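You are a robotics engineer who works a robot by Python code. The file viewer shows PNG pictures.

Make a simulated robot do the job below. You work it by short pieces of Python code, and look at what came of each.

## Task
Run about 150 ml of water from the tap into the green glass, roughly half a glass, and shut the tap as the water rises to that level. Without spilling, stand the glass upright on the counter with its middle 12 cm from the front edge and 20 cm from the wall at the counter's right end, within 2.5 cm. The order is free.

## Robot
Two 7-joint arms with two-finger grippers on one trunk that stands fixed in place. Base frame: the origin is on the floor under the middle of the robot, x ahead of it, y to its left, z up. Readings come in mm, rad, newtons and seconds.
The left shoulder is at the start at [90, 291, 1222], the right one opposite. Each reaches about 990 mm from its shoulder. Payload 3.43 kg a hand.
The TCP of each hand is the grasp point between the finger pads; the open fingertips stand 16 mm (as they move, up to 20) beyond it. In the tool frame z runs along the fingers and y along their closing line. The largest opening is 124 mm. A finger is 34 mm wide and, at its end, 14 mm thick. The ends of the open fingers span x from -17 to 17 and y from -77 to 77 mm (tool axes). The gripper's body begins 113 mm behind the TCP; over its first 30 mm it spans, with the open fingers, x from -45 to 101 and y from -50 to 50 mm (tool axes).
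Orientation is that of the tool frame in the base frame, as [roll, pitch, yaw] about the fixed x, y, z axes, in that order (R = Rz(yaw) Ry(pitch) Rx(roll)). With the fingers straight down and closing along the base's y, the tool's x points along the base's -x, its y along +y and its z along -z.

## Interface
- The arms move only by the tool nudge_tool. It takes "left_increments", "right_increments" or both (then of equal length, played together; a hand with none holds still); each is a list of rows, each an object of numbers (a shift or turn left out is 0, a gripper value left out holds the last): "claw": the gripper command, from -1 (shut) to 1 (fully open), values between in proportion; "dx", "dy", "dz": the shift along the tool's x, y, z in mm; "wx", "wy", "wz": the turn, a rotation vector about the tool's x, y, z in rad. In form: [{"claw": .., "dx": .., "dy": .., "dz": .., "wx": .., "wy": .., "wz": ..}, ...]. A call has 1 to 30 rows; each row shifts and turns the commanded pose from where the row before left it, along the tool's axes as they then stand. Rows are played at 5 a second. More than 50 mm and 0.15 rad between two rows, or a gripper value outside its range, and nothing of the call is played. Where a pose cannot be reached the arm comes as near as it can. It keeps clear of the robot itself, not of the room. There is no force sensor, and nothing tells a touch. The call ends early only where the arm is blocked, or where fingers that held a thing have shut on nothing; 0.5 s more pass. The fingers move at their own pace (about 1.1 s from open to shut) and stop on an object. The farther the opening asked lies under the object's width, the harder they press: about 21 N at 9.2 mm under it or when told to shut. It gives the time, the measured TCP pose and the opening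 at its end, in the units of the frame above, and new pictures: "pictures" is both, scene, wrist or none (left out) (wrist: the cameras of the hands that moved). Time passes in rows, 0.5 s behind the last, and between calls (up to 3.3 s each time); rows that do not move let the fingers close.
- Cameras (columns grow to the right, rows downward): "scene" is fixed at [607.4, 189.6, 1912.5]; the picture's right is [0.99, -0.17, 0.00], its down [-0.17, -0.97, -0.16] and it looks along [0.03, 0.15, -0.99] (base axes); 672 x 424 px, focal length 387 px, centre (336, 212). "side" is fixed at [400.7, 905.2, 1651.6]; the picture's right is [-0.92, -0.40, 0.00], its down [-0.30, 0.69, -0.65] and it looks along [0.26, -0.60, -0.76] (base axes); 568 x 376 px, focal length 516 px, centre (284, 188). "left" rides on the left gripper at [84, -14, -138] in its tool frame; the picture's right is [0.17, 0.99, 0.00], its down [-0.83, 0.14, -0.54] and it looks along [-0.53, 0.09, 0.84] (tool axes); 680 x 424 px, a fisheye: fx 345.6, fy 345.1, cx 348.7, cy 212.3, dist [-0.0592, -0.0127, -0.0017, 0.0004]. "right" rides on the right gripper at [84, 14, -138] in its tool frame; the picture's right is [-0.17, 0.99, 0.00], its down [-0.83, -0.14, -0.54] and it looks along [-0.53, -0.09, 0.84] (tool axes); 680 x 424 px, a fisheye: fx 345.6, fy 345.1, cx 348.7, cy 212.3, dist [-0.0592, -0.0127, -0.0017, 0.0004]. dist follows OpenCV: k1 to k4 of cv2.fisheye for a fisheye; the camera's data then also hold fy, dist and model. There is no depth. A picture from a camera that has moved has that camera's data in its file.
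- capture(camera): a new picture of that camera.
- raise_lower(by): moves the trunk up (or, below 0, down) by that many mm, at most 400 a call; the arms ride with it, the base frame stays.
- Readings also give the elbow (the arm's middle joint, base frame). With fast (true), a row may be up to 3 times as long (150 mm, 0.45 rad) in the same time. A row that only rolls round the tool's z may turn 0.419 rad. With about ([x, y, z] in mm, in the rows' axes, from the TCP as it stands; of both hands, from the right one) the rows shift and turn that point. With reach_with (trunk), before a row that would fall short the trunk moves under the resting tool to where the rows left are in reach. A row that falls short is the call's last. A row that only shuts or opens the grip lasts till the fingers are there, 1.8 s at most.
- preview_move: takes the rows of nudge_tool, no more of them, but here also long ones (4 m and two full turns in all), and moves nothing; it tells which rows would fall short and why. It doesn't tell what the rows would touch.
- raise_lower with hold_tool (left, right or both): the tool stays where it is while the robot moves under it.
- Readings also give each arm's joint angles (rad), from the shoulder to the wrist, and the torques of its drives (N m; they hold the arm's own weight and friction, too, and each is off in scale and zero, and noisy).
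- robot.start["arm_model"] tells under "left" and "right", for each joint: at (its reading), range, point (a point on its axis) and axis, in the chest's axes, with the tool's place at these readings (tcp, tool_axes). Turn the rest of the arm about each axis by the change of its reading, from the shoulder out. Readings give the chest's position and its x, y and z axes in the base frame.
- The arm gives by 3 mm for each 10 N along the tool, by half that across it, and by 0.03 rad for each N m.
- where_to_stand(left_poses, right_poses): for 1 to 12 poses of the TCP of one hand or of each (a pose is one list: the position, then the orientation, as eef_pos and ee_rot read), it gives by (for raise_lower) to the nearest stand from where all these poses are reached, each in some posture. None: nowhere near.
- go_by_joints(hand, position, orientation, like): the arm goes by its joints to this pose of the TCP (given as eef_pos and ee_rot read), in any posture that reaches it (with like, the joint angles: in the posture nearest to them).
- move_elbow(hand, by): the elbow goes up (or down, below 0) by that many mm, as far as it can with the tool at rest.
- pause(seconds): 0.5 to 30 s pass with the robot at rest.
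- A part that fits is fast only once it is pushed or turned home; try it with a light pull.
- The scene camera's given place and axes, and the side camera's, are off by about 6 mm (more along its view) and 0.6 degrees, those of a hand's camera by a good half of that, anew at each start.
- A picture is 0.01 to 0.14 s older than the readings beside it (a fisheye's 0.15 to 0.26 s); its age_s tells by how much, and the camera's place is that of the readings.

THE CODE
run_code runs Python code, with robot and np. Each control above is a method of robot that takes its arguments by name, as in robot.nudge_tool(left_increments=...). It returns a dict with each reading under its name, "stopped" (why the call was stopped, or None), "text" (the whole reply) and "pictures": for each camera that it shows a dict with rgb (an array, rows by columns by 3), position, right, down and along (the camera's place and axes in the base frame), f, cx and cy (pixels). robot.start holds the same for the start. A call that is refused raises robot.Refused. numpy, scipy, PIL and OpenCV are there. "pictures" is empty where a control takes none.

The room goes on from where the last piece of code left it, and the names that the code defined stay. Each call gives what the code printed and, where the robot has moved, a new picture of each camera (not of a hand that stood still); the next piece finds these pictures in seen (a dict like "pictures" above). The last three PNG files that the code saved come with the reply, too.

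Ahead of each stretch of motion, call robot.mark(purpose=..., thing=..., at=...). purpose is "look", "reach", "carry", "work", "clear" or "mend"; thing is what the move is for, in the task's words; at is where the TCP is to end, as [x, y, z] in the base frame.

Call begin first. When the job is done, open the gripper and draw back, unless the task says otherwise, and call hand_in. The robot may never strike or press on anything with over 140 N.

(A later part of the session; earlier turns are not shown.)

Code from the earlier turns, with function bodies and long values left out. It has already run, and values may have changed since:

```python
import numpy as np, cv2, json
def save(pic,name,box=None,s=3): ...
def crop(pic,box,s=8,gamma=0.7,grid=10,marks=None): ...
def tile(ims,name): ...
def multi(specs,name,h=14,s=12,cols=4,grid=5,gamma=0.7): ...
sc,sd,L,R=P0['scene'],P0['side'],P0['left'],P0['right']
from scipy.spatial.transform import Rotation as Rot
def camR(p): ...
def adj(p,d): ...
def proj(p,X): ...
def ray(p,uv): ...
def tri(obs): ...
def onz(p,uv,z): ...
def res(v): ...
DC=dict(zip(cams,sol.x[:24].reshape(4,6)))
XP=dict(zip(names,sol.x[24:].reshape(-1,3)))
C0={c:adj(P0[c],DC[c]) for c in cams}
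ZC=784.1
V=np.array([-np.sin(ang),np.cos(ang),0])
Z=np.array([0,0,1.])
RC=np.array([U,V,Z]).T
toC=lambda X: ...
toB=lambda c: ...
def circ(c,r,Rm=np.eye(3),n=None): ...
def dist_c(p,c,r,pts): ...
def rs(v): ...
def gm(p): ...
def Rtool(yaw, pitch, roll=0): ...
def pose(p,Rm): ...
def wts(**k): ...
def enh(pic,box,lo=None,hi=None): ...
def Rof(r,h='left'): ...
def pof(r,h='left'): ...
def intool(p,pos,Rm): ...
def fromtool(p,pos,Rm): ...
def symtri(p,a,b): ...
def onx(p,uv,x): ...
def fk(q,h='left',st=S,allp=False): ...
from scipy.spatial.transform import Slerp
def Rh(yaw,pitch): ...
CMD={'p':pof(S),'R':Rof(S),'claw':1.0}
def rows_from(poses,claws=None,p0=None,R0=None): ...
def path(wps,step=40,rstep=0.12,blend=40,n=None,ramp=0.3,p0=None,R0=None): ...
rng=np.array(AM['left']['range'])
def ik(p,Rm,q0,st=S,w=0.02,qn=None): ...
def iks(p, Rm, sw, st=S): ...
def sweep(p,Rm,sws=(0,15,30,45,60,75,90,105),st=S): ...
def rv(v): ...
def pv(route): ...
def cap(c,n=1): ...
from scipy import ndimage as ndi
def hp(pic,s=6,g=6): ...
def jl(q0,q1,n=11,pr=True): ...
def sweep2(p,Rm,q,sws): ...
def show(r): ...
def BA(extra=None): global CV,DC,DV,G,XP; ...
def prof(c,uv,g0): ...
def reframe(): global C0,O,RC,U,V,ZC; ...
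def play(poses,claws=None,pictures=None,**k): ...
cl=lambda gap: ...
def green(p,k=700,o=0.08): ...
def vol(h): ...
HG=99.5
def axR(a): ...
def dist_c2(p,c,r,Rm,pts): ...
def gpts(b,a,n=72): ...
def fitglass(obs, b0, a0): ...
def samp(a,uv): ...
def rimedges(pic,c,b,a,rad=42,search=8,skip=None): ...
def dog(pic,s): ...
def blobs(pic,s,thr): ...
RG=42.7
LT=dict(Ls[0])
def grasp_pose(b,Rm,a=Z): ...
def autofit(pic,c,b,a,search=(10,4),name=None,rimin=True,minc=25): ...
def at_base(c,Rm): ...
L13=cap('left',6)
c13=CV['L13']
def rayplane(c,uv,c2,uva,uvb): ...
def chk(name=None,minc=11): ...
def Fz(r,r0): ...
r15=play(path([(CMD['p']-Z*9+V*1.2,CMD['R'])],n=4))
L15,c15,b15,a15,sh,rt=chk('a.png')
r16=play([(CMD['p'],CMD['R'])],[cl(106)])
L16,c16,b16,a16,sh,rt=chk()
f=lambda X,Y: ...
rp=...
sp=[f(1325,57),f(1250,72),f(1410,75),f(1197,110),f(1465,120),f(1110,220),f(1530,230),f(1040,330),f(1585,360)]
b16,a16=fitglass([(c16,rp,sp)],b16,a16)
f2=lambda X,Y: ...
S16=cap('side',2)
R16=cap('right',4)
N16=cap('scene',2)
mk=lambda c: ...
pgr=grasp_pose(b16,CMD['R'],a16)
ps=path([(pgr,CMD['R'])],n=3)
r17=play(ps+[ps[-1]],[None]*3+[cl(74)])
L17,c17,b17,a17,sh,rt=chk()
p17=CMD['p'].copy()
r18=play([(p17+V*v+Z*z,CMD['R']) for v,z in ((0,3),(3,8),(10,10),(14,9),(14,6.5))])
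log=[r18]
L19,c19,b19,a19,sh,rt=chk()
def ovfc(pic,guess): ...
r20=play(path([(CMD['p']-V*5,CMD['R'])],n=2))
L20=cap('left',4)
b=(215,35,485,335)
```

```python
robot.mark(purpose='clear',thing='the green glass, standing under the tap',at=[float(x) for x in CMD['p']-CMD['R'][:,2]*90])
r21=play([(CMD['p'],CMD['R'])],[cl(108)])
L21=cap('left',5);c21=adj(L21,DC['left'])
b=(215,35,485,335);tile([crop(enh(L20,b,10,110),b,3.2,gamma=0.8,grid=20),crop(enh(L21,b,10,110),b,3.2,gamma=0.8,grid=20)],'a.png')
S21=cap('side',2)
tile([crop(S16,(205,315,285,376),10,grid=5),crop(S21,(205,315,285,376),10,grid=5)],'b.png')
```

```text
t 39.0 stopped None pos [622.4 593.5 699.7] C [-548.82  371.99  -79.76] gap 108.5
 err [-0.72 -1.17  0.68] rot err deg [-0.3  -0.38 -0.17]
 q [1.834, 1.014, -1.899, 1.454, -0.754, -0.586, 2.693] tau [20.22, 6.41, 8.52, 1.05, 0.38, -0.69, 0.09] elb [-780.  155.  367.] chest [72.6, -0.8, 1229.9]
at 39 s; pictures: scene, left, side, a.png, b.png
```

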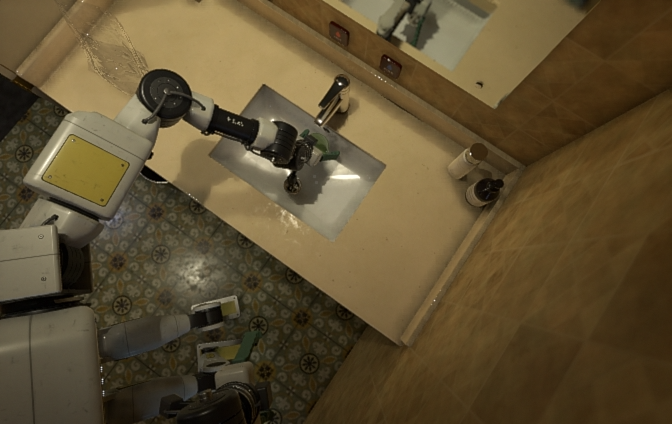

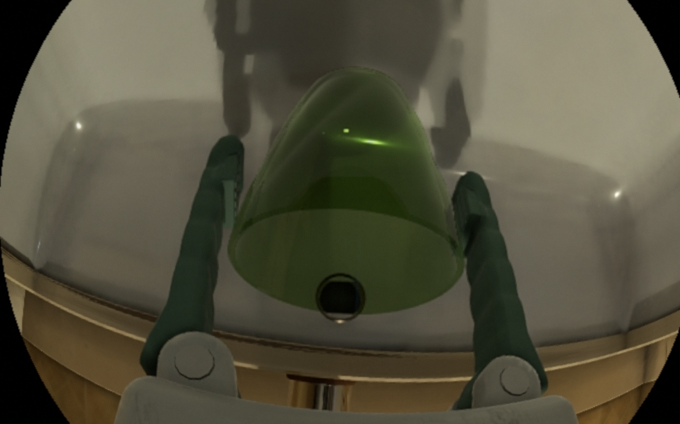

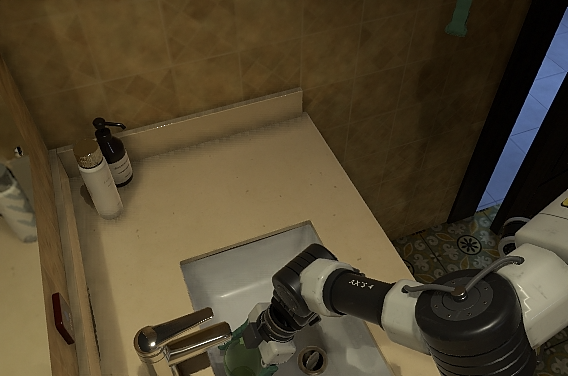

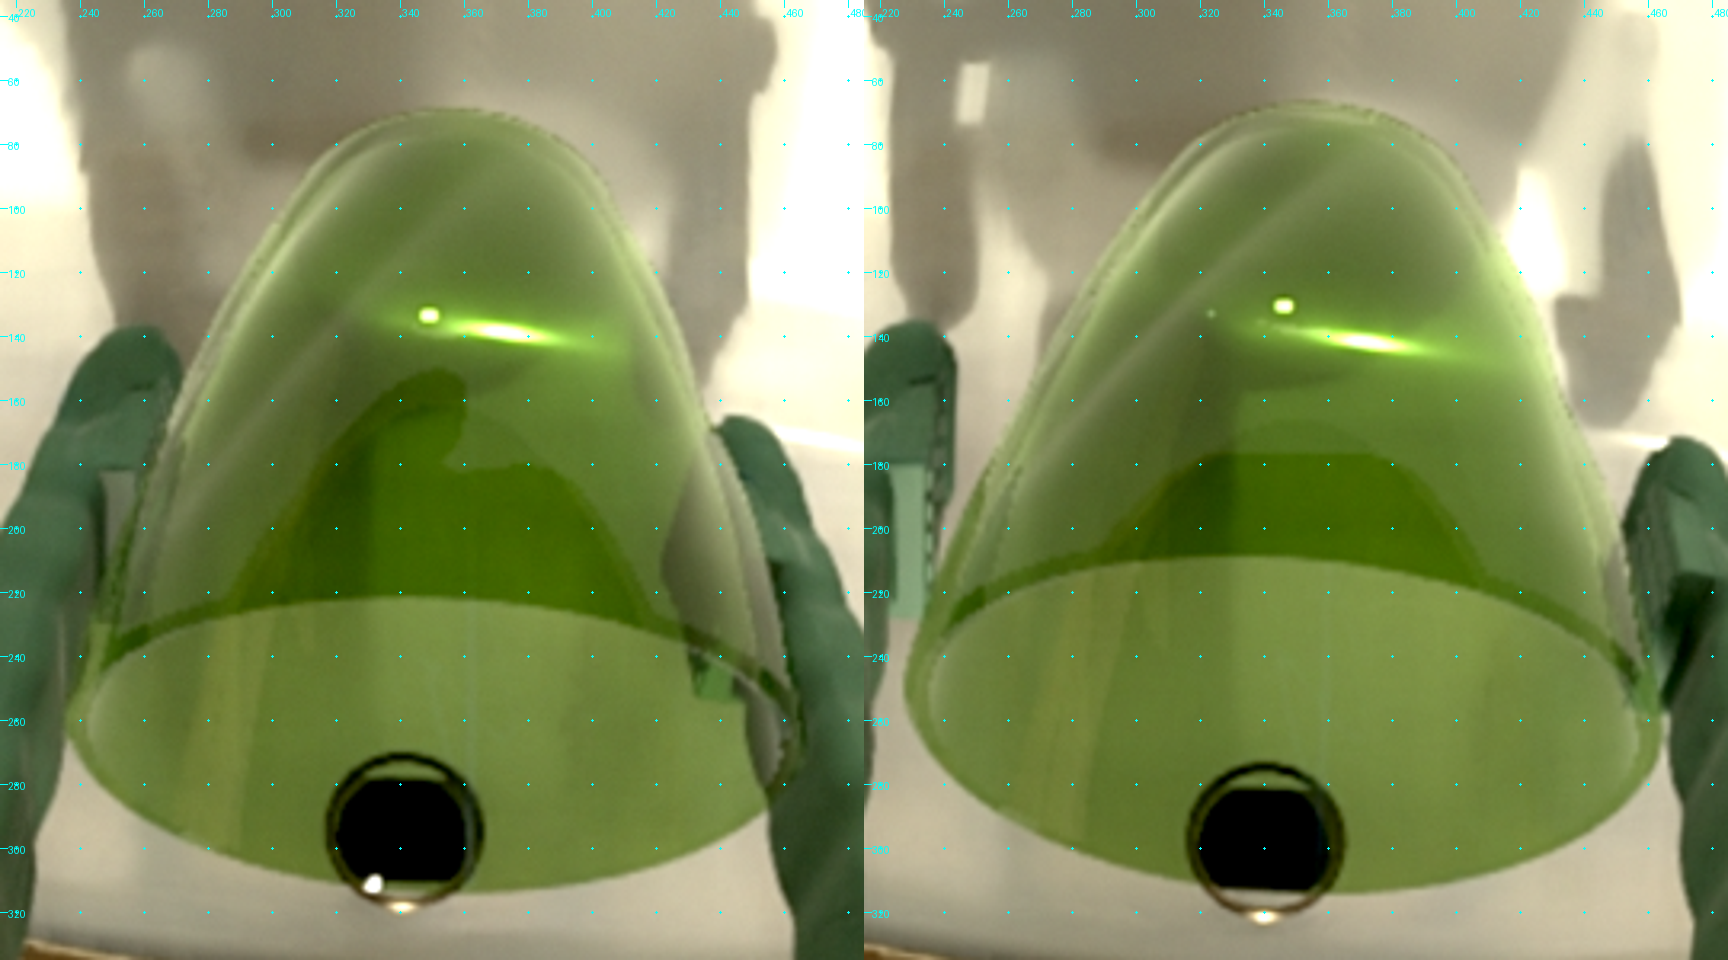

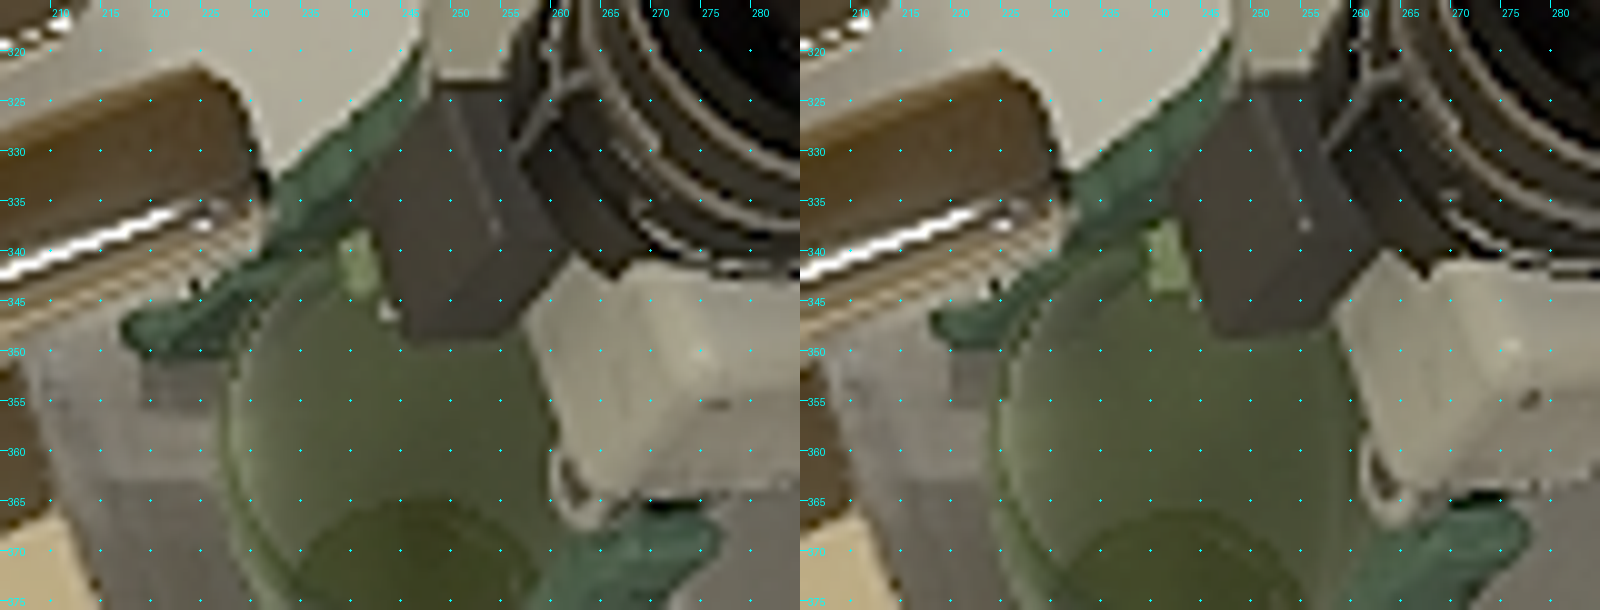

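```python
rp=[f(904,685),f(1663,722),f(1380,893),f(1190,877),f(1050,833),f(955,772),f(1530,865),f(1620,803),f(1260,543),f(1060,563),f(1520,578),f(960,603),f(1610,628)]
sp=[f(1320,101),f(1245,116),f(1400,118),f(1187,155),f(1460,168),f(1110,253),f(1520,268),f(1040,360),f(1570,390)]
b21,a21=fitglass([(c21,rp,sp)],b16,a16);print('inner back edge',toC(circ(b21+a21*HG,40.3,axR(a21)))[:,1].max())
print('side: aerator',[toC(onz(C0['side'],uv,ZC+73)) for uv in [(219,345),(222.5,345),(224.5,344),(227,342.5)]],'rim inner',toC(onz(C0['side'],(225.3,361),ZC-32)),toC(onz(C0['side'],(226.3,365),ZC-32)))
b=(208,330,240,354)
mk=lambda v:proj(C0['side'],circ(toB([-552,v,73]),8,n=24))
tile([crop(enh(sd,b,60,200),b,22,gamma=1,grid=2),crop(enh(S21,b,20,200),b,22,gamma=1,grid=2,marks=mk(388))],'a.png')
crop(enh(L13,(520,335,575,395),0,140),(520,335,575,395),16,gamma=0.8,grid=5,marks=proj(c13,circ(toB([-552,388,73]),8,n=24))).save('b.png')
# lever outline
for nm,o in {'tipR':{'scene':(323.5,108.7),'side':(209.5,307),'left':(392,301)},'tipL':{'scene':(318.3,105.3),'side':(213.7,316),'left':(398.5,296.7)}}.items():
    X,e=tri([(C0[c],uv) for c,uv in o.items()]);print(nm,toC(X),e)
```

```text
base [-548.46  367.32 -136.92] rim [-548.54  351.74  -38.65] axis [-0.   -0.16  0.99] tilt 9.0 lowest -140.9 rms 1.19
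inner back edge 391.5452514401678
side: aerator [array([-557.83,  399.42,   73.  ]), array([-559.95,  394.12,   73.  ]), array([-559.53,  390.57,   73.  ]), array([-558.59,  385.99,   73.  ])] rim inner [-542.35  392.88  -32.  ] [-550.07  393.46  -32.  ]
tipR [-541.51  398.78  169.35] [0.23 1.28 0.96]
tipL [-556.72  397.14  169.87] [0.78 0.54 1.48]
at 39 s; pictures: a.png, b.png
```

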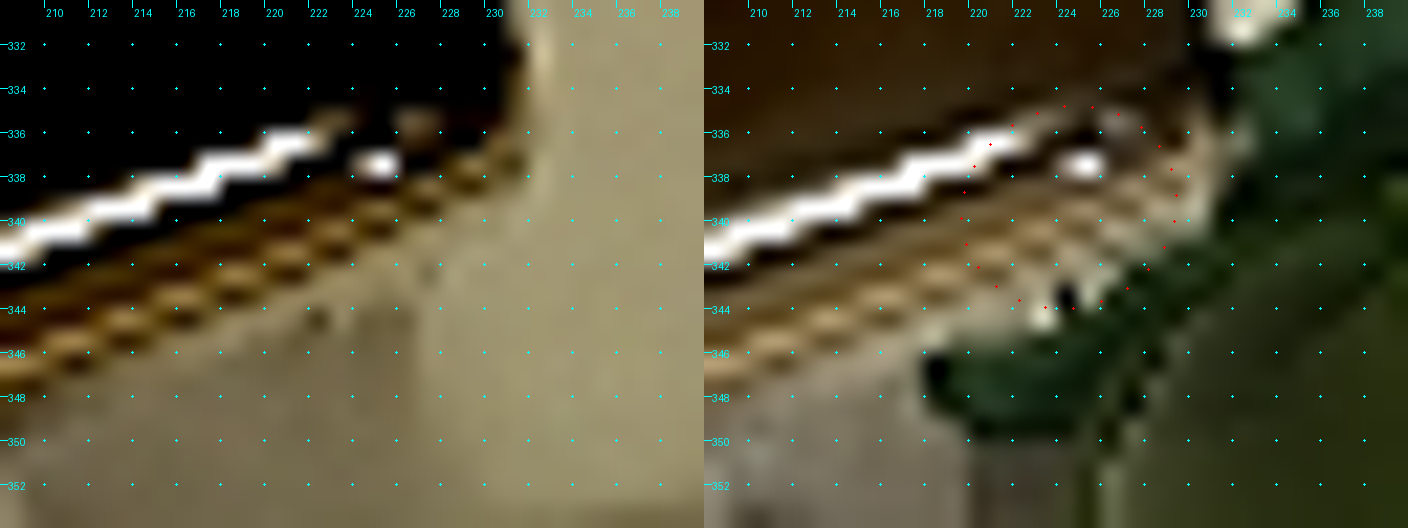

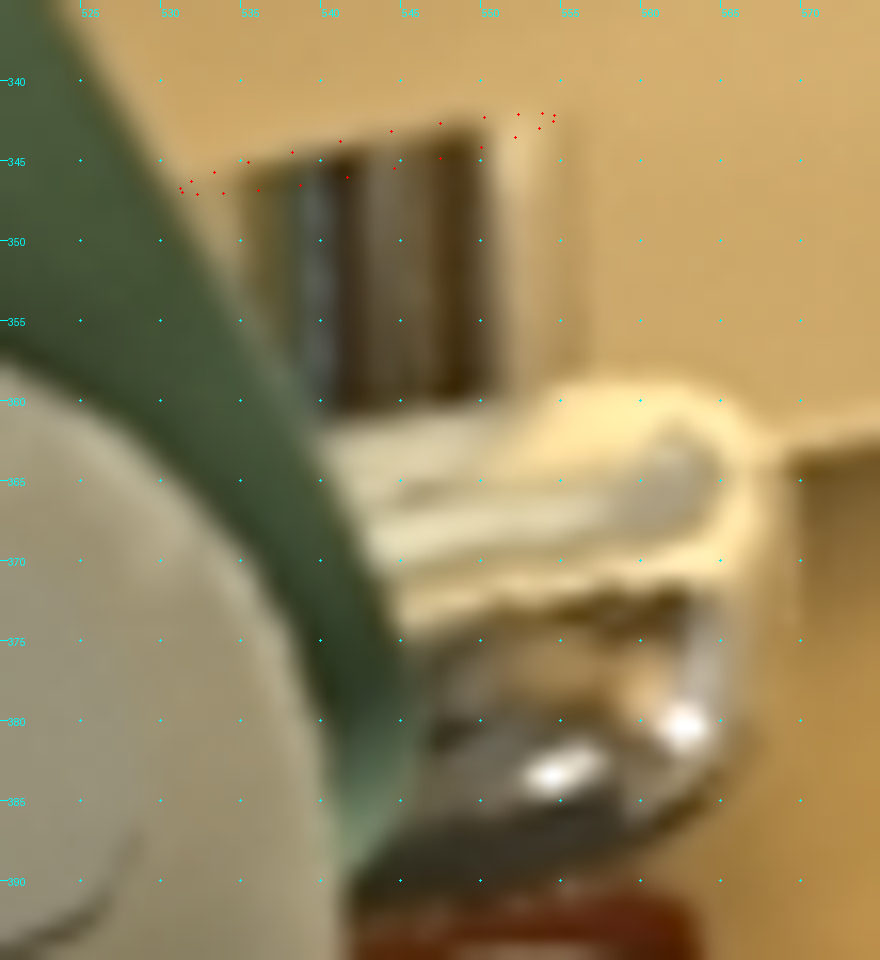

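```python
YV=np.degrees(np.arctan2(V[1],V[0]))
Rl=Rtool(YV,24,90);pin=toB([-549.5,409,165]);pl=pin-Rl[:,2]*15;prel=pl-Rl[:,2]*42
print(toC(pl),toC(prel))
sl=Slerp([0,1],Rot.from_matrix([CMD['R'],Rl]))
wp=[(CMD['p']-CMD['R'][:,2]*95,CMD['R']),(toB([-549,322,135]),sl(0.75).as_matrix()),(prel,Rl)]
ps=path(wp,step=38,rstep=0.135,blend=22);print(len(ps))
def handpts(gap):
    f=[[x,y*(gap/2+o),z] for x in(-17,0,17) for y in(-1,1) for o in(0,15) for z in(19,0,-18)]
    f+=[[x,y*((gap/2+14)*(1-t)+38*t+o),-18-85*t] for x in(-12,12) for y in(-1,1) for o in(-7,7) for t in(.2,.4,.6,.8,1)]
    f+=[[x,y,z] for x in(-48,-25,25) for y in(-50,-25,0,25,50) for z in(-113,-150)]+[[x,-14+y,z] for x in(72,105) for y in(-15,15) for z in(-130,-168)]
    return np.array(f,float)
spout=toB([[u,v,z] for u in(-568,-552,-535) for v in(375,385,400,420) for z in(73,85,100)]);lever=toB([[u,v,z] for u in(-559,-550,-540) for v in(397,410,430) for z in(160,170)])
def clr(ps,gaps,q,gl):
    for (p,Rm),gap in zip(ps,gaps):
        H=handpts(gap)@Rm.T+p;d=lambda A:np.linalg.norm(H[:,None]-A[None],axis=2).min()
        q,e=ik(p,Rm,q,w=0.1);pts=fk(q,allp=True)[2];Hc=toC(H)
        print(toC(p).round(),'spout %.0f lever %.0f glass %.0f edge %.0f'%(d(spout),d(lever),d(gl),np.hypot(Hc[:,1]-132,Hc[:,2]).min()),q,round(e,1),toC(pts[3]).round())
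gaps=[108]*6+[max(40,108-22*k) for k in range(1,40)]
clr(ps,gaps,np.array(r21['left_joint angles']),gpts(b21,a21))
print(pv(ps+[(pl,Rl),(pl+Z*25+V*8,Rl)]))
```

```text
[-549.5  395.3  171.1] [-549.5   356.93  188.18]
22
[-549.  373.  -80.] spout 36 lever 104 glass 8 edge 65 [ 1.84  1.02 -1.9   1.46 -0.76 -0.58  2.69] 0.0 [-781.  155.  365.]
[-549.  371.  -76.] spout 34 lever 102 glass 9 edge 64 [ 1.84  1.03 -1.9   1.47 -0.77 -0.59  2.7 ] 0.0 [-783.  155.  367.]
[-549.  365.  -66.] spout 31 lever 99 glass 11 edge 62 [ 1.86  1.04 -1.89  1.52 -0.8  -0.6   2.72] 0.0 [-788.  155.  372.]
[-550.  354.  -48.] spout 37 lever 95 glass 11 edge 63 [ 1.89  1.07 -1.88  1.58 -0.86 -0.63  2.76] 0.0 [-796.  155.  380.]
[-550.  340.  -24.] spout 51 lever 96 glass 10 edge 62 [ 1.93  1.1  -1.86  1.67 -0.95 -0.65  2.82] 0.0 [-806.  154.  391.]
[-550.  327.    2.] spout 69 lever 95 glass 26 edge 70 [ 1.97  1.13 -1.84  1.77 -1.03 -0.67  2.91] 0.0 [-816.  153.  401.]
[-550.  325.   17.] spout 56 lever 94 glass 32 edge 77 [ 1.86  1.18 -1.67  1.82 -1.06 -0.74  2.98] 0.0 [-837.  145.  390.]
[-550.  324.   31.] spout 43 lever 94 glass 42 edge 85 [ 1.41  1.2  -1.08  1.86 -1.15 -0.87  2.98] 0.0 [-862.  125.  342.]
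[-550.  324.   45.] spout 33 lever 96 glass 54 edge 93 [ 1.06  1.13 -0.59  1.9  -1.23 -0.99  2.98] 0.0 [-875.  101.  293.]
[-550.  324.   59.] spout 21 lever 91 glass 66 edge 103 [ 0.86  1.02 -0.27  1.94 -1.29 -1.09  2.98] 0.0 [-876.   76.  249.]
[-550.  323.   73.] spout 17 lever 80 glass 78 edge 115 [ 0.76  0.92 -0.08  1.99 -1.31 -1.19  2.98] 0.0 [-872.   54.  216.]
[-550.  323.   87.] spout 15 lever 68 glass 91 edge 127 [ 0.71  0.85  0.02  2.03 -1.26 -1.26  2.98] 0.0 [-869.   36.  194.]
[-549.  323.  100.] spout 23 lever 56 glass 104 edge 141 [ 0.66  0.83  0.06  2.07 -1.15 -1.31  2.98] 0.0 [-873.   25.  186.]
[-549.  322.  114.] spout 32 lever 45 glass 117 edge 152 [ 0.62  0.85  0.04  2.11 -0.98 -1.35  2.98] 0.0 [-884.   22.  189.]
[-549.  322.  128.] spout 41 lever 39 glass 131 edge 158 [ 0.6   0.91 -0.03  2.15 -0.74 -1.4   2.98] 0.0 [-899.   27.  205.]
[-549.  328.  143.] spout 42 lever 33 glass 146 edge 168 [ 0.61  1.   -0.15  2.16 -0.47 -1.43  2.98] 0.0 [-910.   41.  232.]
[-549.  338.  159.] spout 41 lever 28 glass 159 edge 183 [ 0.68  1.09 -0.31  2.16 -0.23 -1.46  2.98] 0.0 [-914.   59.  259.]
[-549.  346.  172.] spout 42 lever 27 glass 169 edge 196 [ 0.79  1.16 -0.48  2.15 -0.03 -1.49  2.98] 0.0 [-911.   74.  283.]
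[-549.  352.  181.] spout 45 lever 28 glass 177 edge 206 [ 0.9   1.2  -0.63  2.14  0.12 -1.51  2.98] 0.0 [-907.   86.  299.]
[-549.  355.  186.] spout 49 lever 31 glass 181 edge 211 [ 0.97  1.22 -0.73  2.13  0.2  -1.53  2.98] 0.0 [-903.   92.  309.]
[-549.  357.  188.] spout 51 lever 31 glass 183 edge 214 [ 1.01  1.22 -0.78  2.13  0.23 -1.53  2.98] 0.0 [-902.   95.  313.]
[-549.  357.  188.] spout 51 lever 31 glass 184 edge 214 [ 1.01  1.22 -0.78  2.13  0.23 -1.53  2.98] 0.0 [-902.   95.  314.]
every row is in reach
at 39 s; pictures: scene, side
```

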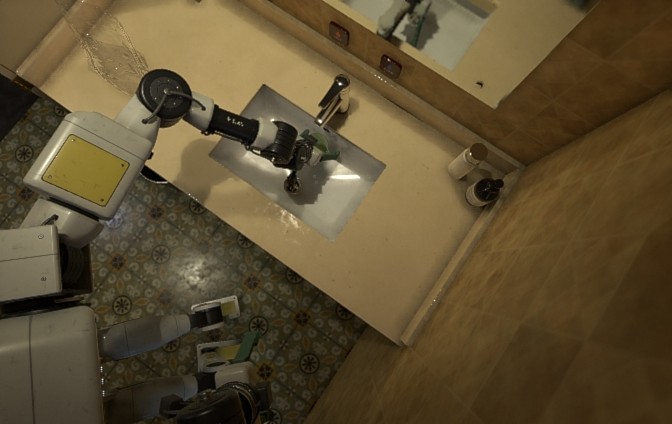

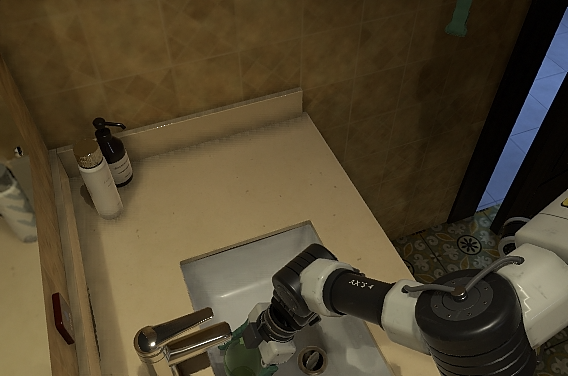

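```python
for yaw in (YV,YV+10):
    Rl=Rtool(yaw,24,-90);pl=pin-Rl[:,2]*15;prel=pl-Rl[:,2]*42
    sl=Slerp([0,1],Rot.from_matrix([CMD['R'],Rl]))
    wp=[(CMD['p']-CMD['R'][:,2]*90,CMD['R']),(toB([-545,315,135]),sl(0.75).as_matrix()),(prel,Rl)]
    ps=path(wp,step=38,rstep=0.135,blend=22);print(len(ps))
    clr(ps+[(pl,Rl)],gaps,np.array(r21['left_joint angles']),gpts(b21,a21))
    print(pv(ps+[(pl,Rl),(pl+Z*25+V*8,Rl)]))
    c=fromtool(LT,pl,Rl);a=proj(c,circ(b21+a21*HG,42,axR(a21)));w=proj(c,circ(b21+a21*54,36));print(toC(c['position']),'rim',a.min(0),a.max(0),'water',w.min(0),w.max(0),'base',proj(c,b21),'outlet',proj(c,toB([-552,388,73])))
```

```text
21
[-549.  373.  -80.] spout 36 lever 104 glass 8 edge 65 [ 1.84  1.02 -1.9   1.46 -0.76 -0.58  2.69] 0.0 [-781.  155.  365.]
[-549.  370.  -75.] spout 34 lever 102 glass 10 edge 64 [ 1.84  1.03 -1.89  1.48 -0.77 -0.59  2.7 ] 0.0 [-783.  155.  367.]
[-549.  364.  -64.] spout 31 lever 98 glass 11 edge 62 [ 1.86  1.04 -1.89  1.52 -0.81 -0.6   2.72] 0.0 [-789.  155.  373.]
[-550.  353.  -45.] spout 39 lever 95 glass 12 edge 64 [ 1.89  1.07 -1.87  1.6  -0.87 -0.63  2.77] 0.0 [-797.  155.  382.]
[-550.  337.  -19.] spout 54 lever 95 glass 11 edge 62 [ 1.94  1.1  -1.86  1.69 -0.97 -0.65  2.84] 0.0 [-807.  154.  393.]
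[-550.  327.    4.] spout 67 lever 94 glass 26 edge 69 [ 1.98  1.11 -1.85  1.76 -1.08 -0.69  2.87] 0.0 [-807.  155.  402.]
[-550.  326.   19.] spout 50 lever 93 glass 32 edge 73 [ 2.02  1.08 -1.87  1.78 -1.17 -0.73  2.85] 0.0 [-795.  158.  407.]
[-549.  324.   34.] spout 38 lever 93 glass 43 edge 78 [ 2.05  1.05 -1.89  1.81 -1.26 -0.77  2.83] 0.0 [-783.  161.  412.]
[-548.  323.   49.] spout 26 lever 98 glass 57 edge 85 [ 2.08  1.01 -1.91  1.84 -1.36 -0.81  2.82] 0.0 [-771.  164.  417.]
[-548.  322.   64.] spout 18 lever 88 glass 70 edge 94 [ 2.1   0.98 -1.94  1.86 -1.45 -0.85  2.81] 0.0 [-759.  166.  423.]
[-547.  320.   79.] spout 19 lever 76 glass 84 edge 104 [ 2.25  0.91 -2.15  1.9  -1.45 -0.83  2.83] 0.0 [-733.  168.  453.]
[-547.  319.   94.] spout 22 lever 64 glass 97 edge 116 [ 2.35  0.83 -2.31  1.95 -1.45 -0.82  2.84] 0.0 [-707.  166.  480.]
[-546.  317.  109.] spout 32 lever 53 glass 111 edge 129 [ 2.43  0.75 -2.45  1.99 -1.45 -0.82  2.84] 0.0 [-682.  162.  503.]
[-545.  316.  124.] spout 44 lever 46 glass 126 edge 144 [ 2.48  0.68 -2.55  2.02 -1.45 -0.83  2.82] 1.7 [-661.  156.  522.]
[-545.  319.  139.] spout 49 lever 41 glass 142 edge 161 [ 2.51  0.71 -2.55  2.04 -1.45 -0.88  2.67] 10.5 [-674.  157.  527.]
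[-547.  331.  156.] spout 46 lever 32 glass 158 edge 178 [ 2.53  0.75 -2.55  2.04 -1.45 -0.94  2.51] 11.4 [-690.  157.  530.]
[-548.  342.  169.] spout 44 lever 30 glass 168 edge 193 [ 2.55  0.78 -2.55  2.05 -1.45 -1.    2.38] 9.5 [-703.  158.  532.]
[-549.  350.  180.] spout 46 lever 29 glass 176 edge 204 [ 2.56  0.81 -2.55  2.05 -1.45 -1.04  2.29] 6.9 [-712.  157.  533.]
[-549.  355.  185.] spout 49 lever 31 glass 181 edge 211 [ 2.57  0.82 -2.55  2.05 -1.45 -1.06  2.24] 4.9 [-718.  157.  533.]
[-549.  357.  188.] spout 50 lever 31 glass 183 edge 214 [ 2.57  0.82 -2.55  2.05 -1.45 -1.07  2.21] 4.0 [-720.  157.  534.]
[-549.  357.  188.] spout 51 lever 31 glass 184 edge 214 [ 2.57  0.82 -2.55  2.05 -1.45 -1.07  2.21] 3.9 [-720.  157.  534.]
[-550.  395.  171.] spout 31 lever 12 glass 163 edge 214 [ 2.55  0.89 -2.55  1.94 -1.18 -1.1   1.89] 0.0 [-743.  159.  520.]
every row is in reach
[-629.42  263.04  213.99] rim [31.35 78.86] [115.92 185.38] water [34.42 81.17] [ 94.42 161.86] base [ 57.23 111.57] outlet [190.25 143.53]
20
[-549.  373.  -80.] spout 36 lever 104 glass 8 edge 65 [ 1.84  1.02 -1.9   1.46 -0.76 -0.58  2.69] 0.0 [-781.  155.  365.]
[-549.  370.  -75.] spout 34 lever 102 glass 10 edge 64 [ 1.84  1.03 -1.89  1.48 -0.77 -0.59  2.7 ] 0.0 [-783.  155.  367.]
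[-549.  363.  -63.] spout 31 lever 98 glass 12 edge 61 [ 1.86  1.05 -1.89  1.53 -0.81 -0.61  2.73] 0.0 [-789.  155.  373.]
[-550.  351.  -43.] spout 40 lever 94 glass 11 edge 64 [ 1.9   1.08 -1.87  1.61 -0.88 -0.63  2.77] 0.0 [-799.  155.  383.]
[-550.  335.  -16.] spout 56 lever 95 glass 13 edge 63 [ 1.94  1.11 -1.86  1.7  -0.98 -0.66  2.85] 0.0 [-808.  154.  394.]
[-550.  327.    7.] spout 65 lever 93 glass 27 edge 70 [ 1.99  1.1  -1.85  1.76 -1.1  -0.69  2.88] 0.0 [-803.  156.  403.]
[-549.  325.   22.] spout 48 lever 91 glass 35 edge 76 [ 2.03  1.06 -1.87  1.77 -1.22 -0.72  2.87] 0.0 [-788.  160.  409.]
[-549.  324.   38.] spout 36 lever 92 glass 46 edge 83 [ 2.06  1.01 -1.89  1.79 -1.33 -0.75  2.87] 0.0 [-771.  163.  415.]
[-548.  322.   54.] spout 23 lever 95 glass 62 edge 92 [ 2.09  0.97 -1.91  1.81 -1.44 -0.77  2.87] 0.0 [-755.  166.  420.]
[-548.  321.   70.] spout 19 lever 83 glass 76 edge 102 [ 2.24  0.89 -2.13  1.84 -1.45 -0.74  2.9 ] 0.0 [-725.  168.  452.]
[-547.  320.   86.] spout 19 lever 72 glass 90 edge 114 [ 2.35  0.8  -2.3   1.88 -1.45 -0.71  2.92] 0.0 [-694.  166.  481.]
[-546.  318.  102.] spout 27 lever 59 glass 105 edge 127 [ 2.42  0.7  -2.44  1.91 -1.45 -0.68  2.92] 0.0 [-664.  160.  506.]
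[-546.  317.  118.] spout 38 lever 49 glass 120 edge 141 [ 2.48  0.61 -2.55  1.95 -1.45 -0.67  2.92] 0.8 [-636.  151.  526.]
[-545.  317.  134.] spout 47 lever 43 glass 136 edge 157 [ 2.5   0.63 -2.55  1.95 -1.45 -0.69  2.77] 15.9 [-644.  151.  533.]
[-544.  328.  151.] spout 45 lever 33 glass 155 edge 176 [ 2.52  0.65 -2.55  1.94 -1.45 -0.73  2.62] 23.3 [-653.  151.  538.]
[-542.  340.  167.] spout 43 lever 29 glass 167 edge 191 [ 2.54  0.67 -2.55  1.93 -1.45 -0.78  2.48] 26.2 [-662.  152.  541.]
[-541.  350.  178.] spout 45 lever 28 glass 175 edge 203 [ 2.55  0.69 -2.55  1.92 -1.45 -0.82  2.38] 27.0 [-670.  152.  543.]
[-541.  355.  185.] spout 49 lever 31 glass 180 edge 210 [ 2.56  0.7  -2.55  1.92 -1.45 -0.85  2.32] 26.9 [-674.  152.  544.]
[-540.  357.  188.] spout 51 lever 31 glass 183 edge 213 [ 2.56  0.7  -2.55  1.92 -1.45 -0.86  2.3 ] 26.8 [-676.  152.  544.]
[-540.  358.  188.] spout 51 lever 30 glass 183 edge 213 [ 2.56  0.71 -2.55  1.92 -1.45 -0.86  2.29] 26.7 [-676.  152.  544.]
[-547.  396.  171.] spout 32 lever 13 glass 163 edge 214 [ 2.49  0.69 -2.55  1.82 -1.45 -0.91  2.29] 1.1 [-666.  157.  523.]
every row is in reach
[-602.86  251.38  213.99] rim [30.47 66.04] [115.94 174.31] water [33.95 71.59] [ 94.45 152.75] base [ 57.14 104.77] outlet [191.06 137.38]
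at 39 s; pictures: scene, side
```

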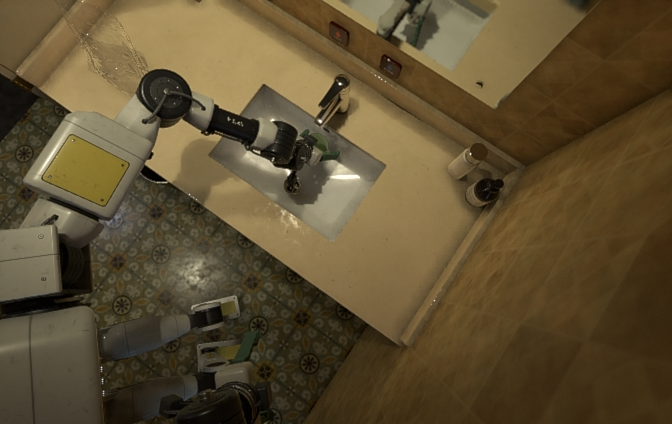

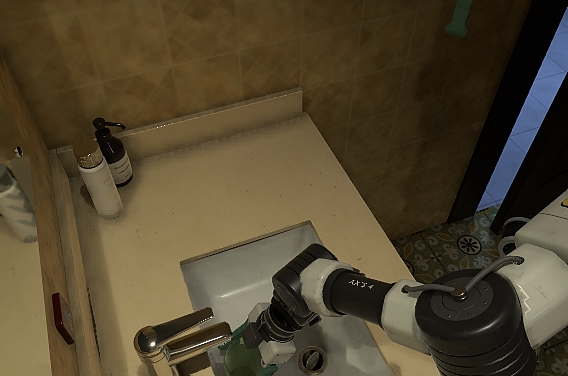

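```python
vase=toB([[-1035+r*np.cos(t),168+r*np.sin(t),z] for z,r in((100,45),(200,60),(300,70),(350,70)) for t in np.linspace(0,6.28,24)]+[[-960,226,255]])
def mkpath(sg,r0,p1,yaw=YV,pitch=24):
    Rl=Rtool(yaw,pitch,180+90*sg);pl=pin-Rl[:,2]*15;prel=pl-Rl[:,2]*36
    A=CMD['p']-CMD['R'][:,2]*88;Pw=np.array([A,toB([-549,320,80]),toB([-549,327,140]),prel]);s=np.r_[0,np.cumsum(np.linalg.norm(np.diff(Pw,axis=0),axis=1))];s/=s[-1]
    wp=[]
    for t in np.linspace(0,1,9):
        wp.append((np.array([np.interp(t,s,Pw[:,j]) for j in range(3)]),Rtool(43.5+(yaw-43.5)*t,59.5+(pitch-59.5)*min(1,t/p1),180+90*sg*max(0,(t-r0)/(1-r0)))))
    return path(wp,step=38,rstep=0.138,blend=22),(pl,Rl)
for sg in (1,-1):
    for r0,p1 in ((0,1),(0,0.6),(0,0.4),(0.25,0.6),(0.25,0.4)):
        ps,e_=mkpath(sg,r0,p1);q=np.array(r21['left_joint angles']);mm=9;dv=999;em=0;dq=0
        for p,Rm in ps+[e_]:
            q2,e=ik(p,Rm,q,w=0.1);dq=max(dq,np.abs(q2-q).max());q=q2;mm=min(mm,np.minimum(q-rng[:,0],rng[:,1]-q).min());el=fk(q,allp=True)[2][3];dv=min(dv,np.linalg.norm(vase-el,axis=1).min());em=max(em,e)
        print(sg,r0,p1,len(ps),'margin %.2f vase %.0f err %.1f dq %.2f'%(mm,dv,em,dq),q,toC(el).round())
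```

```text
1 0 1 21 margin 0.02 vase 162 err 0.3 dq 0.32 [ 2.55  0.89 -2.55  1.94 -1.18 -1.1   1.89] [-743.  159.  520.]
1 0 0.6 22 margin 0.02 vase 162 err 16.1 dq 0.32 [ 2.55  0.89 -2.55  1.94 -1.18 -1.1   1.89] [-743.  159.  520.]
1 0 0.4 22 margin 0.02 vase 102 err 0.1 dq 0.66 [ 1.26  1.2  -0.83  1.96 -0.87 -1.4   0.8 ] [-874.  116.  330.]
1 0.25 0.6 23 margin 0.02 vase 140 err 18.7 dq 0.32 [ 2.55  0.89 -2.55  1.94 -1.18 -1.1   1.89] [-743.  159.  520.]
1 0.25 0.4 25 margin 0.02 vase 102 err 0.0 dq 0.66 [ 1.26  1.2  -0.83  1.96 -0.87 -1.4   0.8 ] [-874.  116.  330.]
-1 0 1 21 margin 0.02 vase 84 err 14.2 dq 0.80 [ 0.96  1.17 -0.68  2.    0.2  -1.42  2.95] [-895.   90.  293.]
-1 0 0.6 22 margin 0.02 vase 84 err 0.1 dq 0.64 [ 0.95  1.13 -0.73  1.99  0.53 -1.42  2.65] [-887.   88.  281.]
-1 0 0.4 23 margin 0.02 vase 85 err 0.0 dq 0.54 [ 0.96  1.12 -0.74  1.98  0.62 -1.42  2.56] [-884.   88.  277.]
-1 0.25 0.6 24 margin 0.02 vase 83 err 0.1 dq 0.56 [ 0.95  1.16 -0.69  2.    0.24 -1.42  2.91] [-894.   90.  292.]
-1 0.25 0.4 25 margin 0.02 vase 82 err 0.0 dq 0.26 [ 0.95  1.16 -0.69  1.99  0.27 -1.42  2.88] [-894.   90.  291.]
at 39 s; pictures: none, as the robot has not moved
```

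```python
def mkpath(r0,r1,p0,p1,yaw,dip,pitch=24):
    Rl=Rtool(yaw,pitch,270);pl=pin-Rl[:,2]*15;prel=pl-Rl[:,2]*36
    A=CMD['p']-CMD['R'][:,2]*88;Pw=np.array([A,toB([-549,320,80]),toB([-552,327,140]),prel]);s=np.r_[0,np.cumsum(np.linalg.norm(np.diff(Pw,axis=0),axis=1))];s/=s[-1]
    wp=[]
    for t in np.linspace(0,1,9):
        y=np.interp(t,[0,0.3,0.7,1],[43.5,43.5+(yaw-43.5)*.4-dip*.7,43.5+(yaw-43.5)*.9-dip,yaw])
        wp.append((np.array([np.interp(t,s,Pw[:,j]) for j in range(3)]),Rtool(y,np.interp(t,[p0,p1],[59.5,pitch]),np.interp(t,[r0,r1],[180,270]))))
    return path(wp,step=38,rstep=0.138,blend=22),(pl,Rl)
def sim(ps,q):
    mm=9;dv=999;em=0;dq=0;q=np.array(q)
    for p,Rm in ps:
        q2,e=ik(p,Rm,q,w=0.1);dq=max(dq,np.abs(q2-q).max());q=q2;m=np.minimum(q-rng[:,0],rng[:,1]-q)
        if m.min()<mm:mm=m.min();j=m.argmin()+1
        el=fk(q,allp=True)[2][3];dv=min(dv,np.linalg.norm(vase-el,axis=1).min());em=max(em,e)
    return 'n %d margin %.2f j%d vase %.0f err %.1f dq %.2f %s %s'%(len(ps),mm,j,dv,em,dq,q,toC(el).round())
for yaw in (25,32,38):
    for dip in (0,8):
        for sch in ((0,1,0,1),(0,0.8,0,1),(0,1,0,0.7)):
            ps,e_=mkpath(*sch,yaw,dip);print(yaw,dip,sch,sim(ps+[e_],r21['left_joint angles']))
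```

```text
25 0 (0, 1, 0, 1) n 25 margin 0.15 j7 vase 89 err 0.0 dq 0.26 [ 2.11  1.49 -2.04  2.03  0.02 -0.93  0.21] [-940.   95.  425.]
25 0 (0, 0.8, 0, 1) n 25 margin 0.16 j7 vase 89 err 0.0 dq 0.23 [ 2.13  1.49 -2.06  2.03  0.02 -0.93  0.22] [-940.   95.  426.]
25 0 (0, 1, 0, 0.7) n 25 margin 0.15 j7 vase 89 err 0.0 dq 0.40 [ 2.28  1.48 -2.22  2.03  0.03 -0.93  0.23] [-938.   97.  430.]
25 8 (0, 1, 0, 1) n 25 margin 0.16 j7 vase 89 err 0.0 dq 0.22 [ 2.06  1.49 -1.99  2.03  0.02 -0.93  0.21] [-941.   95.  424.]
25 8 (0, 0.8, 0, 1) n 26 margin 0.16 j7 vase 89 err 0.0 dq 0.21 [ 2.08  1.49 -2.01  2.03  0.02 -0.93  0.21] [-940.   95.  424.]
25 8 (0, 1, 0, 0.7) n 25 margin 0.16 j7 vase 83 err 0.0 dq 0.31 [ 2.1   1.49 -2.03  2.03  0.02 -0.93  0.21] [-940.   95.  425.]
32 0 (0, 1, 0, 1) n 24 margin 0.15 j7 vase 98 err 0.0 dq 0.27 [ 2.24  1.41 -2.15  2.03 -0.13 -1.1   0.44] [-914.  113.  433.]
32 0 (0, 0.8, 0, 1) n 24 margin 0.16 j7 vase 98 err 0.0 dq 0.26 [ 2.25  1.41 -2.16  2.03 -0.13 -1.1   0.44] [-914.  113.  433.]
32 0 (0, 1, 0, 0.7) n 24 margin 0.02 j3 vase 114 err 0.1 dq 0.58 [ 2.51  1.36 -2.46  2.03 -0.14 -1.1   0.53] [-903.  119.  455.]
32 8 (0, 1, 0, 1) n 24 margin 0.16 j7 vase 94 err 0.0 dq 0.22 [ 2.14  1.42 -2.03  2.03 -0.13 -1.1   0.41] [-917.  111.  427.]
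32 8 (0, 0.8, 0, 1) n 25 margin 0.16 j7 vase 95 err 0.0 dq 0.21 [ 2.15  1.42 -2.05  2.03 -0.13 -1.1   0.41] [-917.  111.  427.]
32 8 (0, 1, 0, 0.7) n 24 margin 0.16 j7 vase 87 err 0.0 dq 0.38 [ 2.2   1.41 -2.11  2.03 -0.13 -1.1   0.43] [-915.  112.  431.]
38 0 (0, 1, 0, 1) n 23 margin 0.16 j7 vase 147 err 0.0 dq 0.37 [ 2.44  1.25 -2.33  2.01 -0.57 -1.2   0.97] [-866.  137.  463.]
38 0 (0, 0.8, 0, 1) n 24 margin 0.15 j7 vase 145 err 0.0 dq 0.37 [ 2.42  1.26 -2.3   2.01 -0.56 -1.2   0.96] [-867.  136.  461.]
38 0 (0, 1, 0, 0.7) n 23 margin 0.02 j3 vase 157 err 0.0 dq 0.35 [ 2.6   1.16 -2.55  2.01 -0.61 -1.17  1.14] [-841.  143.  494.]
38 8 (0, 1, 0, 1) n 24 margin 0.16 j7 vase 112 err 0.0 dq 0.39 [ 2.3   1.3  -2.16  2.01 -0.53 -1.21  0.87] [-877.  132.  446.]
38 8 (0, 0.8, 0, 1) n 25 margin 0.15 j7 vase 114 err 0.0 dq 0.39 [ 2.29  1.3  -2.14  2.01 -0.53 -1.21  0.86] [-879.  132.  443.]
38 8 (0, 1, 0, 0.7) n 24 margin 0.03 j3 vase 109 err 0.0 dq 0.40 [ 2.3   1.3  -2.15  2.01 -0.53 -1.21  0.87] [-878.  132.  445.]
at 39 s; pictures: none, as the robot has not moved
```

```python
ps,(pl,Rl)=mkpath(0,1,0,1,39,0);print(sim(ps+[(pl,Rl)],r21['left_joint angles']))
gaps=[108]*7+[max(42,108-20*k) for k in range(1,40)]
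clr(ps,gaps,np.array(r21['left_joint angles']),gpts(b21,a21))
rows=rows_from(ps);print(max(np.linalg.norm([r['wx'],r['wy'],r['wz']]) for r in rows))
txt=pv(ps+[(pl,Rl)]);print(txt);assert txt.startswith('every')
k=[i for i,(p,_) in enumerate(ps) if toC(p)[2]>5][0];cw=[None]*len(ps);cw[k+1]=cl(42);print(k)
robot.mark(purpose='reach',thing="the tap's lever",at=[float(x) for x in pl])
r22=play(ps,cw)
```

```text
n 23 margin 0.15 j5 vase 158 err 0.0 dq 0.43 [ 2.45  1.22 -2.32  2.   -0.67 -1.2   1.09] [-854.  141.  468.]
[-549.  373.  -80.] spout 36 lever 104 glass 8 edge 65 [ 1.84  1.02 -1.9   1.46 -0.76 -0.58  2.69] 0.0 [-781.  155.  365.]
[-549.  371.  -76.] spout 34 lever 102 glass 9 edge 64 [ 1.84  1.03 -1.9   1.47 -0.77 -0.59  2.7 ] 0.0 [-783.  155.  367.]
[-549.  365.  -66.] spout 31 lever 99 glass 11 edge 62 [ 1.86  1.04 -1.89  1.51 -0.8  -0.6   2.72] 0.0 [-788.  155.  372.]
[-550.  354.  -48.] spout 37 lever 95 glass 11 edge 63 [ 1.89  1.07 -1.88  1.58 -0.86 -0.63  2.76] 0.0 [-796.  155.  380.]
[-550.  340.  -24.] spout 51 lever 96 glass 10 edge 62 [ 1.93  1.1  -1.86  1.67 -0.95 -0.65  2.82] 0.0 [-806.  154.  391.]
[-550.  329.   -0.] spout 67 lever 94 glass 23 edge 67 [ 1.97  1.12 -1.85  1.76 -1.03 -0.68  2.85] 0.0 [-813.  154.  400.]
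[-550.  327.   16.] spout 56 lever 94 glass 34 edge 70 [ 2.    1.13 -1.87  1.81 -1.06 -0.74  2.77] 0.0 [-817.  153.  406.]
[-550.  325.   31.] spout 40 lever 94 glass 44 edge 75 [ 2.03  1.14 -1.88  1.86 -1.08 -0.79  2.68] 0.0 [-820.  153.  411.]
[-550.  323.   46.] spout 29 lever 97 glass 55 edge 82 [ 2.05  1.15 -1.89  1.91 -1.11 -0.84  2.6 ] 0.0 [-822.  152.  416.]
[-549.  322.   62.] spout 15 lever 88 glass 69 edge 91 [ 2.08  1.15 -1.91  1.95 -1.15 -0.89  2.52] 0.0 [-823.  152.  421.]
[-549.  321.   77.] spout 15 lever 77 glass 84 edge 102 [ 2.1   1.16 -1.92  1.99 -1.19 -0.94  2.44] 0.0 [-825.  152.  425.]
[-550.  322.   92.] spout 16 lever 64 glass 97 edge 114 [ 2.13  1.16 -1.93  2.03 -1.22 -0.99  2.36] 0.0 [-826.  152.  429.]
[-550.  323.  108.] spout 25 lever 48 glass 111 edge 128 [ 2.15  1.16 -1.94  2.06 -1.26 -1.03  2.27] 0.0 [-827.  152.  433.]
[-551.  326.  123.] spout 33 lever 36 glass 126 edge 145 [ 2.18  1.17 -1.95  2.08 -1.29 -1.07  2.18] 0.0 [-828.  151.  437.]
[-552.  329.  138.] spout 43 lever 30 glass 140 edge 162 [ 2.2   1.17 -1.97  2.1  -1.32 -1.11  2.09] 0.0 [-829.  151.  441.]
[-553.  336.  152.] spout 41 lever 26 glass 152 edge 181 [ 2.22  1.18 -1.98  2.11 -1.32 -1.15  1.96] 0.0 [-832.  150.  444.]
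[-553.  345.  163.] spout 37 lever 23 glass 159 edge 193 [ 2.25  1.19 -2.01  2.11 -1.28 -1.19  1.8 ] 0.0 [-837.  149.  447.]
[-554.  353.  173.] spout 37 lever 22 glass 167 edge 203 [ 2.28  1.2  -2.03  2.1  -1.22 -1.22  1.65] 0.0 [-841.  147.  450.]
[-554.  358.  180.] spout 41 lever 25 glass 173 edge 210 [ 2.3   1.21 -2.06  2.1  -1.17 -1.24  1.53] 0.0 [-846.  145.  453.]
[-554.  361.  184.] spout 44 lever 27 glass 177 edge 212 [ 2.32  1.22 -2.09  2.1  -1.12 -1.25  1.45] 0.0 [-849.  144.  455.]
[-555.  363.  186.] spout 46 lever 26 glass 179 edge 212 [ 2.33  1.22 -2.1   2.1  -1.1  -1.26  1.42] 0.0 [-850.  143.  456.]
[-555.  363.  186.] spout 46 lever 26 glass 179 edge 212 [ 2.33  1.22 -2.1   2.1  -1.1  -1.26  1.41] 0.0 [-851.  143.  456.]
0.13376589113716744
every row is in reach
6
t 43.8 stopped None pos [611.9 588.9 965.6] C [-553.03  361.32  186.14] gap 41.8
 err [ 0.12 -2.03  0.4 ] rot err deg [-0.1   0.32  0.36]
 q [2.335, 1.208, -2.112, 2.098, -1.126, -1.26, 1.447] tau [16.62, -1.2, 9.06, 1.1, 0.14, -1.18, 0.0] elb [-846.  148.  460.] chest [72.7, -0.0, 1232.0]
at 44 s; pictures: scene, left, side
```

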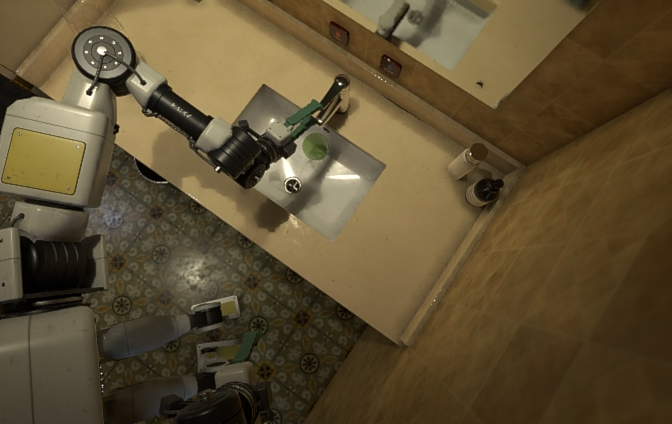

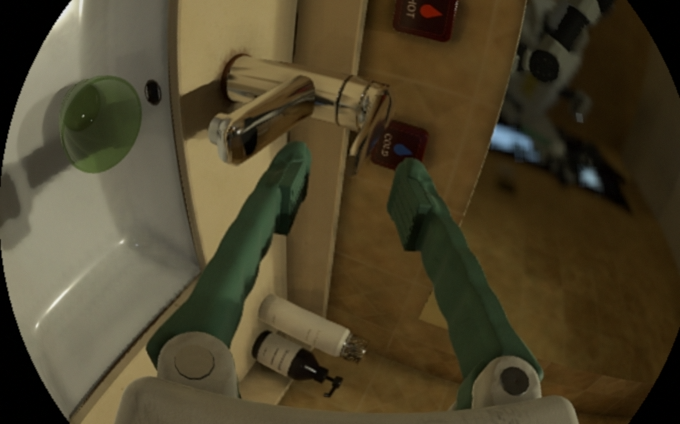

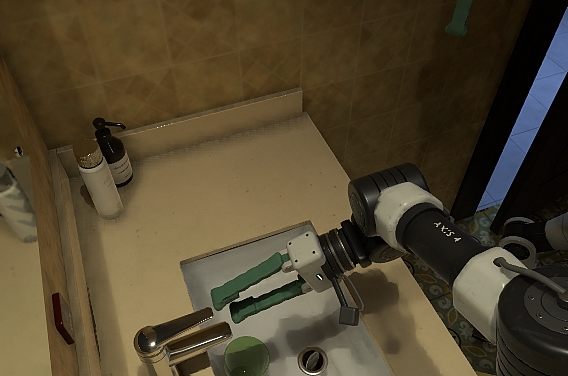

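```python
P22=dict(seen);L22=cap('left',6);c22=adj(L22,DC['left'])
print(proj(c22,XP['ovf']),proj(c22,XP['cold']),toC(c22['position']))
mk=proj(c22,toB([[u,v,z] for u in(-541,-557) for v,z in((397.5,169.5),(410,167),(430,164))]))
b=(325,65,425,185);crop(enh(L22,b,0,130),b,9,gamma=0.7,grid=5,marks=mk).save('a.png')
mk=proj(c22,np.r_[circ(toB([-552,388,73]),8,n=24),circ(b21+a21*HG,RG,axR(a21),50),toB([[-552,388,z] for z in range(-32,73,10)])])
b=(50,65,260,185);crop(L22,b,8,gamma=0.7,grid=10,marks=mk).save('b.png')
tile([crop(P22['side'],(215,325,280,376),13,grid=5),crop(P22['scene'],(295,115,340,168),13,grid=5)],'c.png')
```

```text
[150.26  90.59] [399.99 148.03] [-648.03  238.31  229.48]
at 44 s; pictures: a.png, b.png, c.png
```

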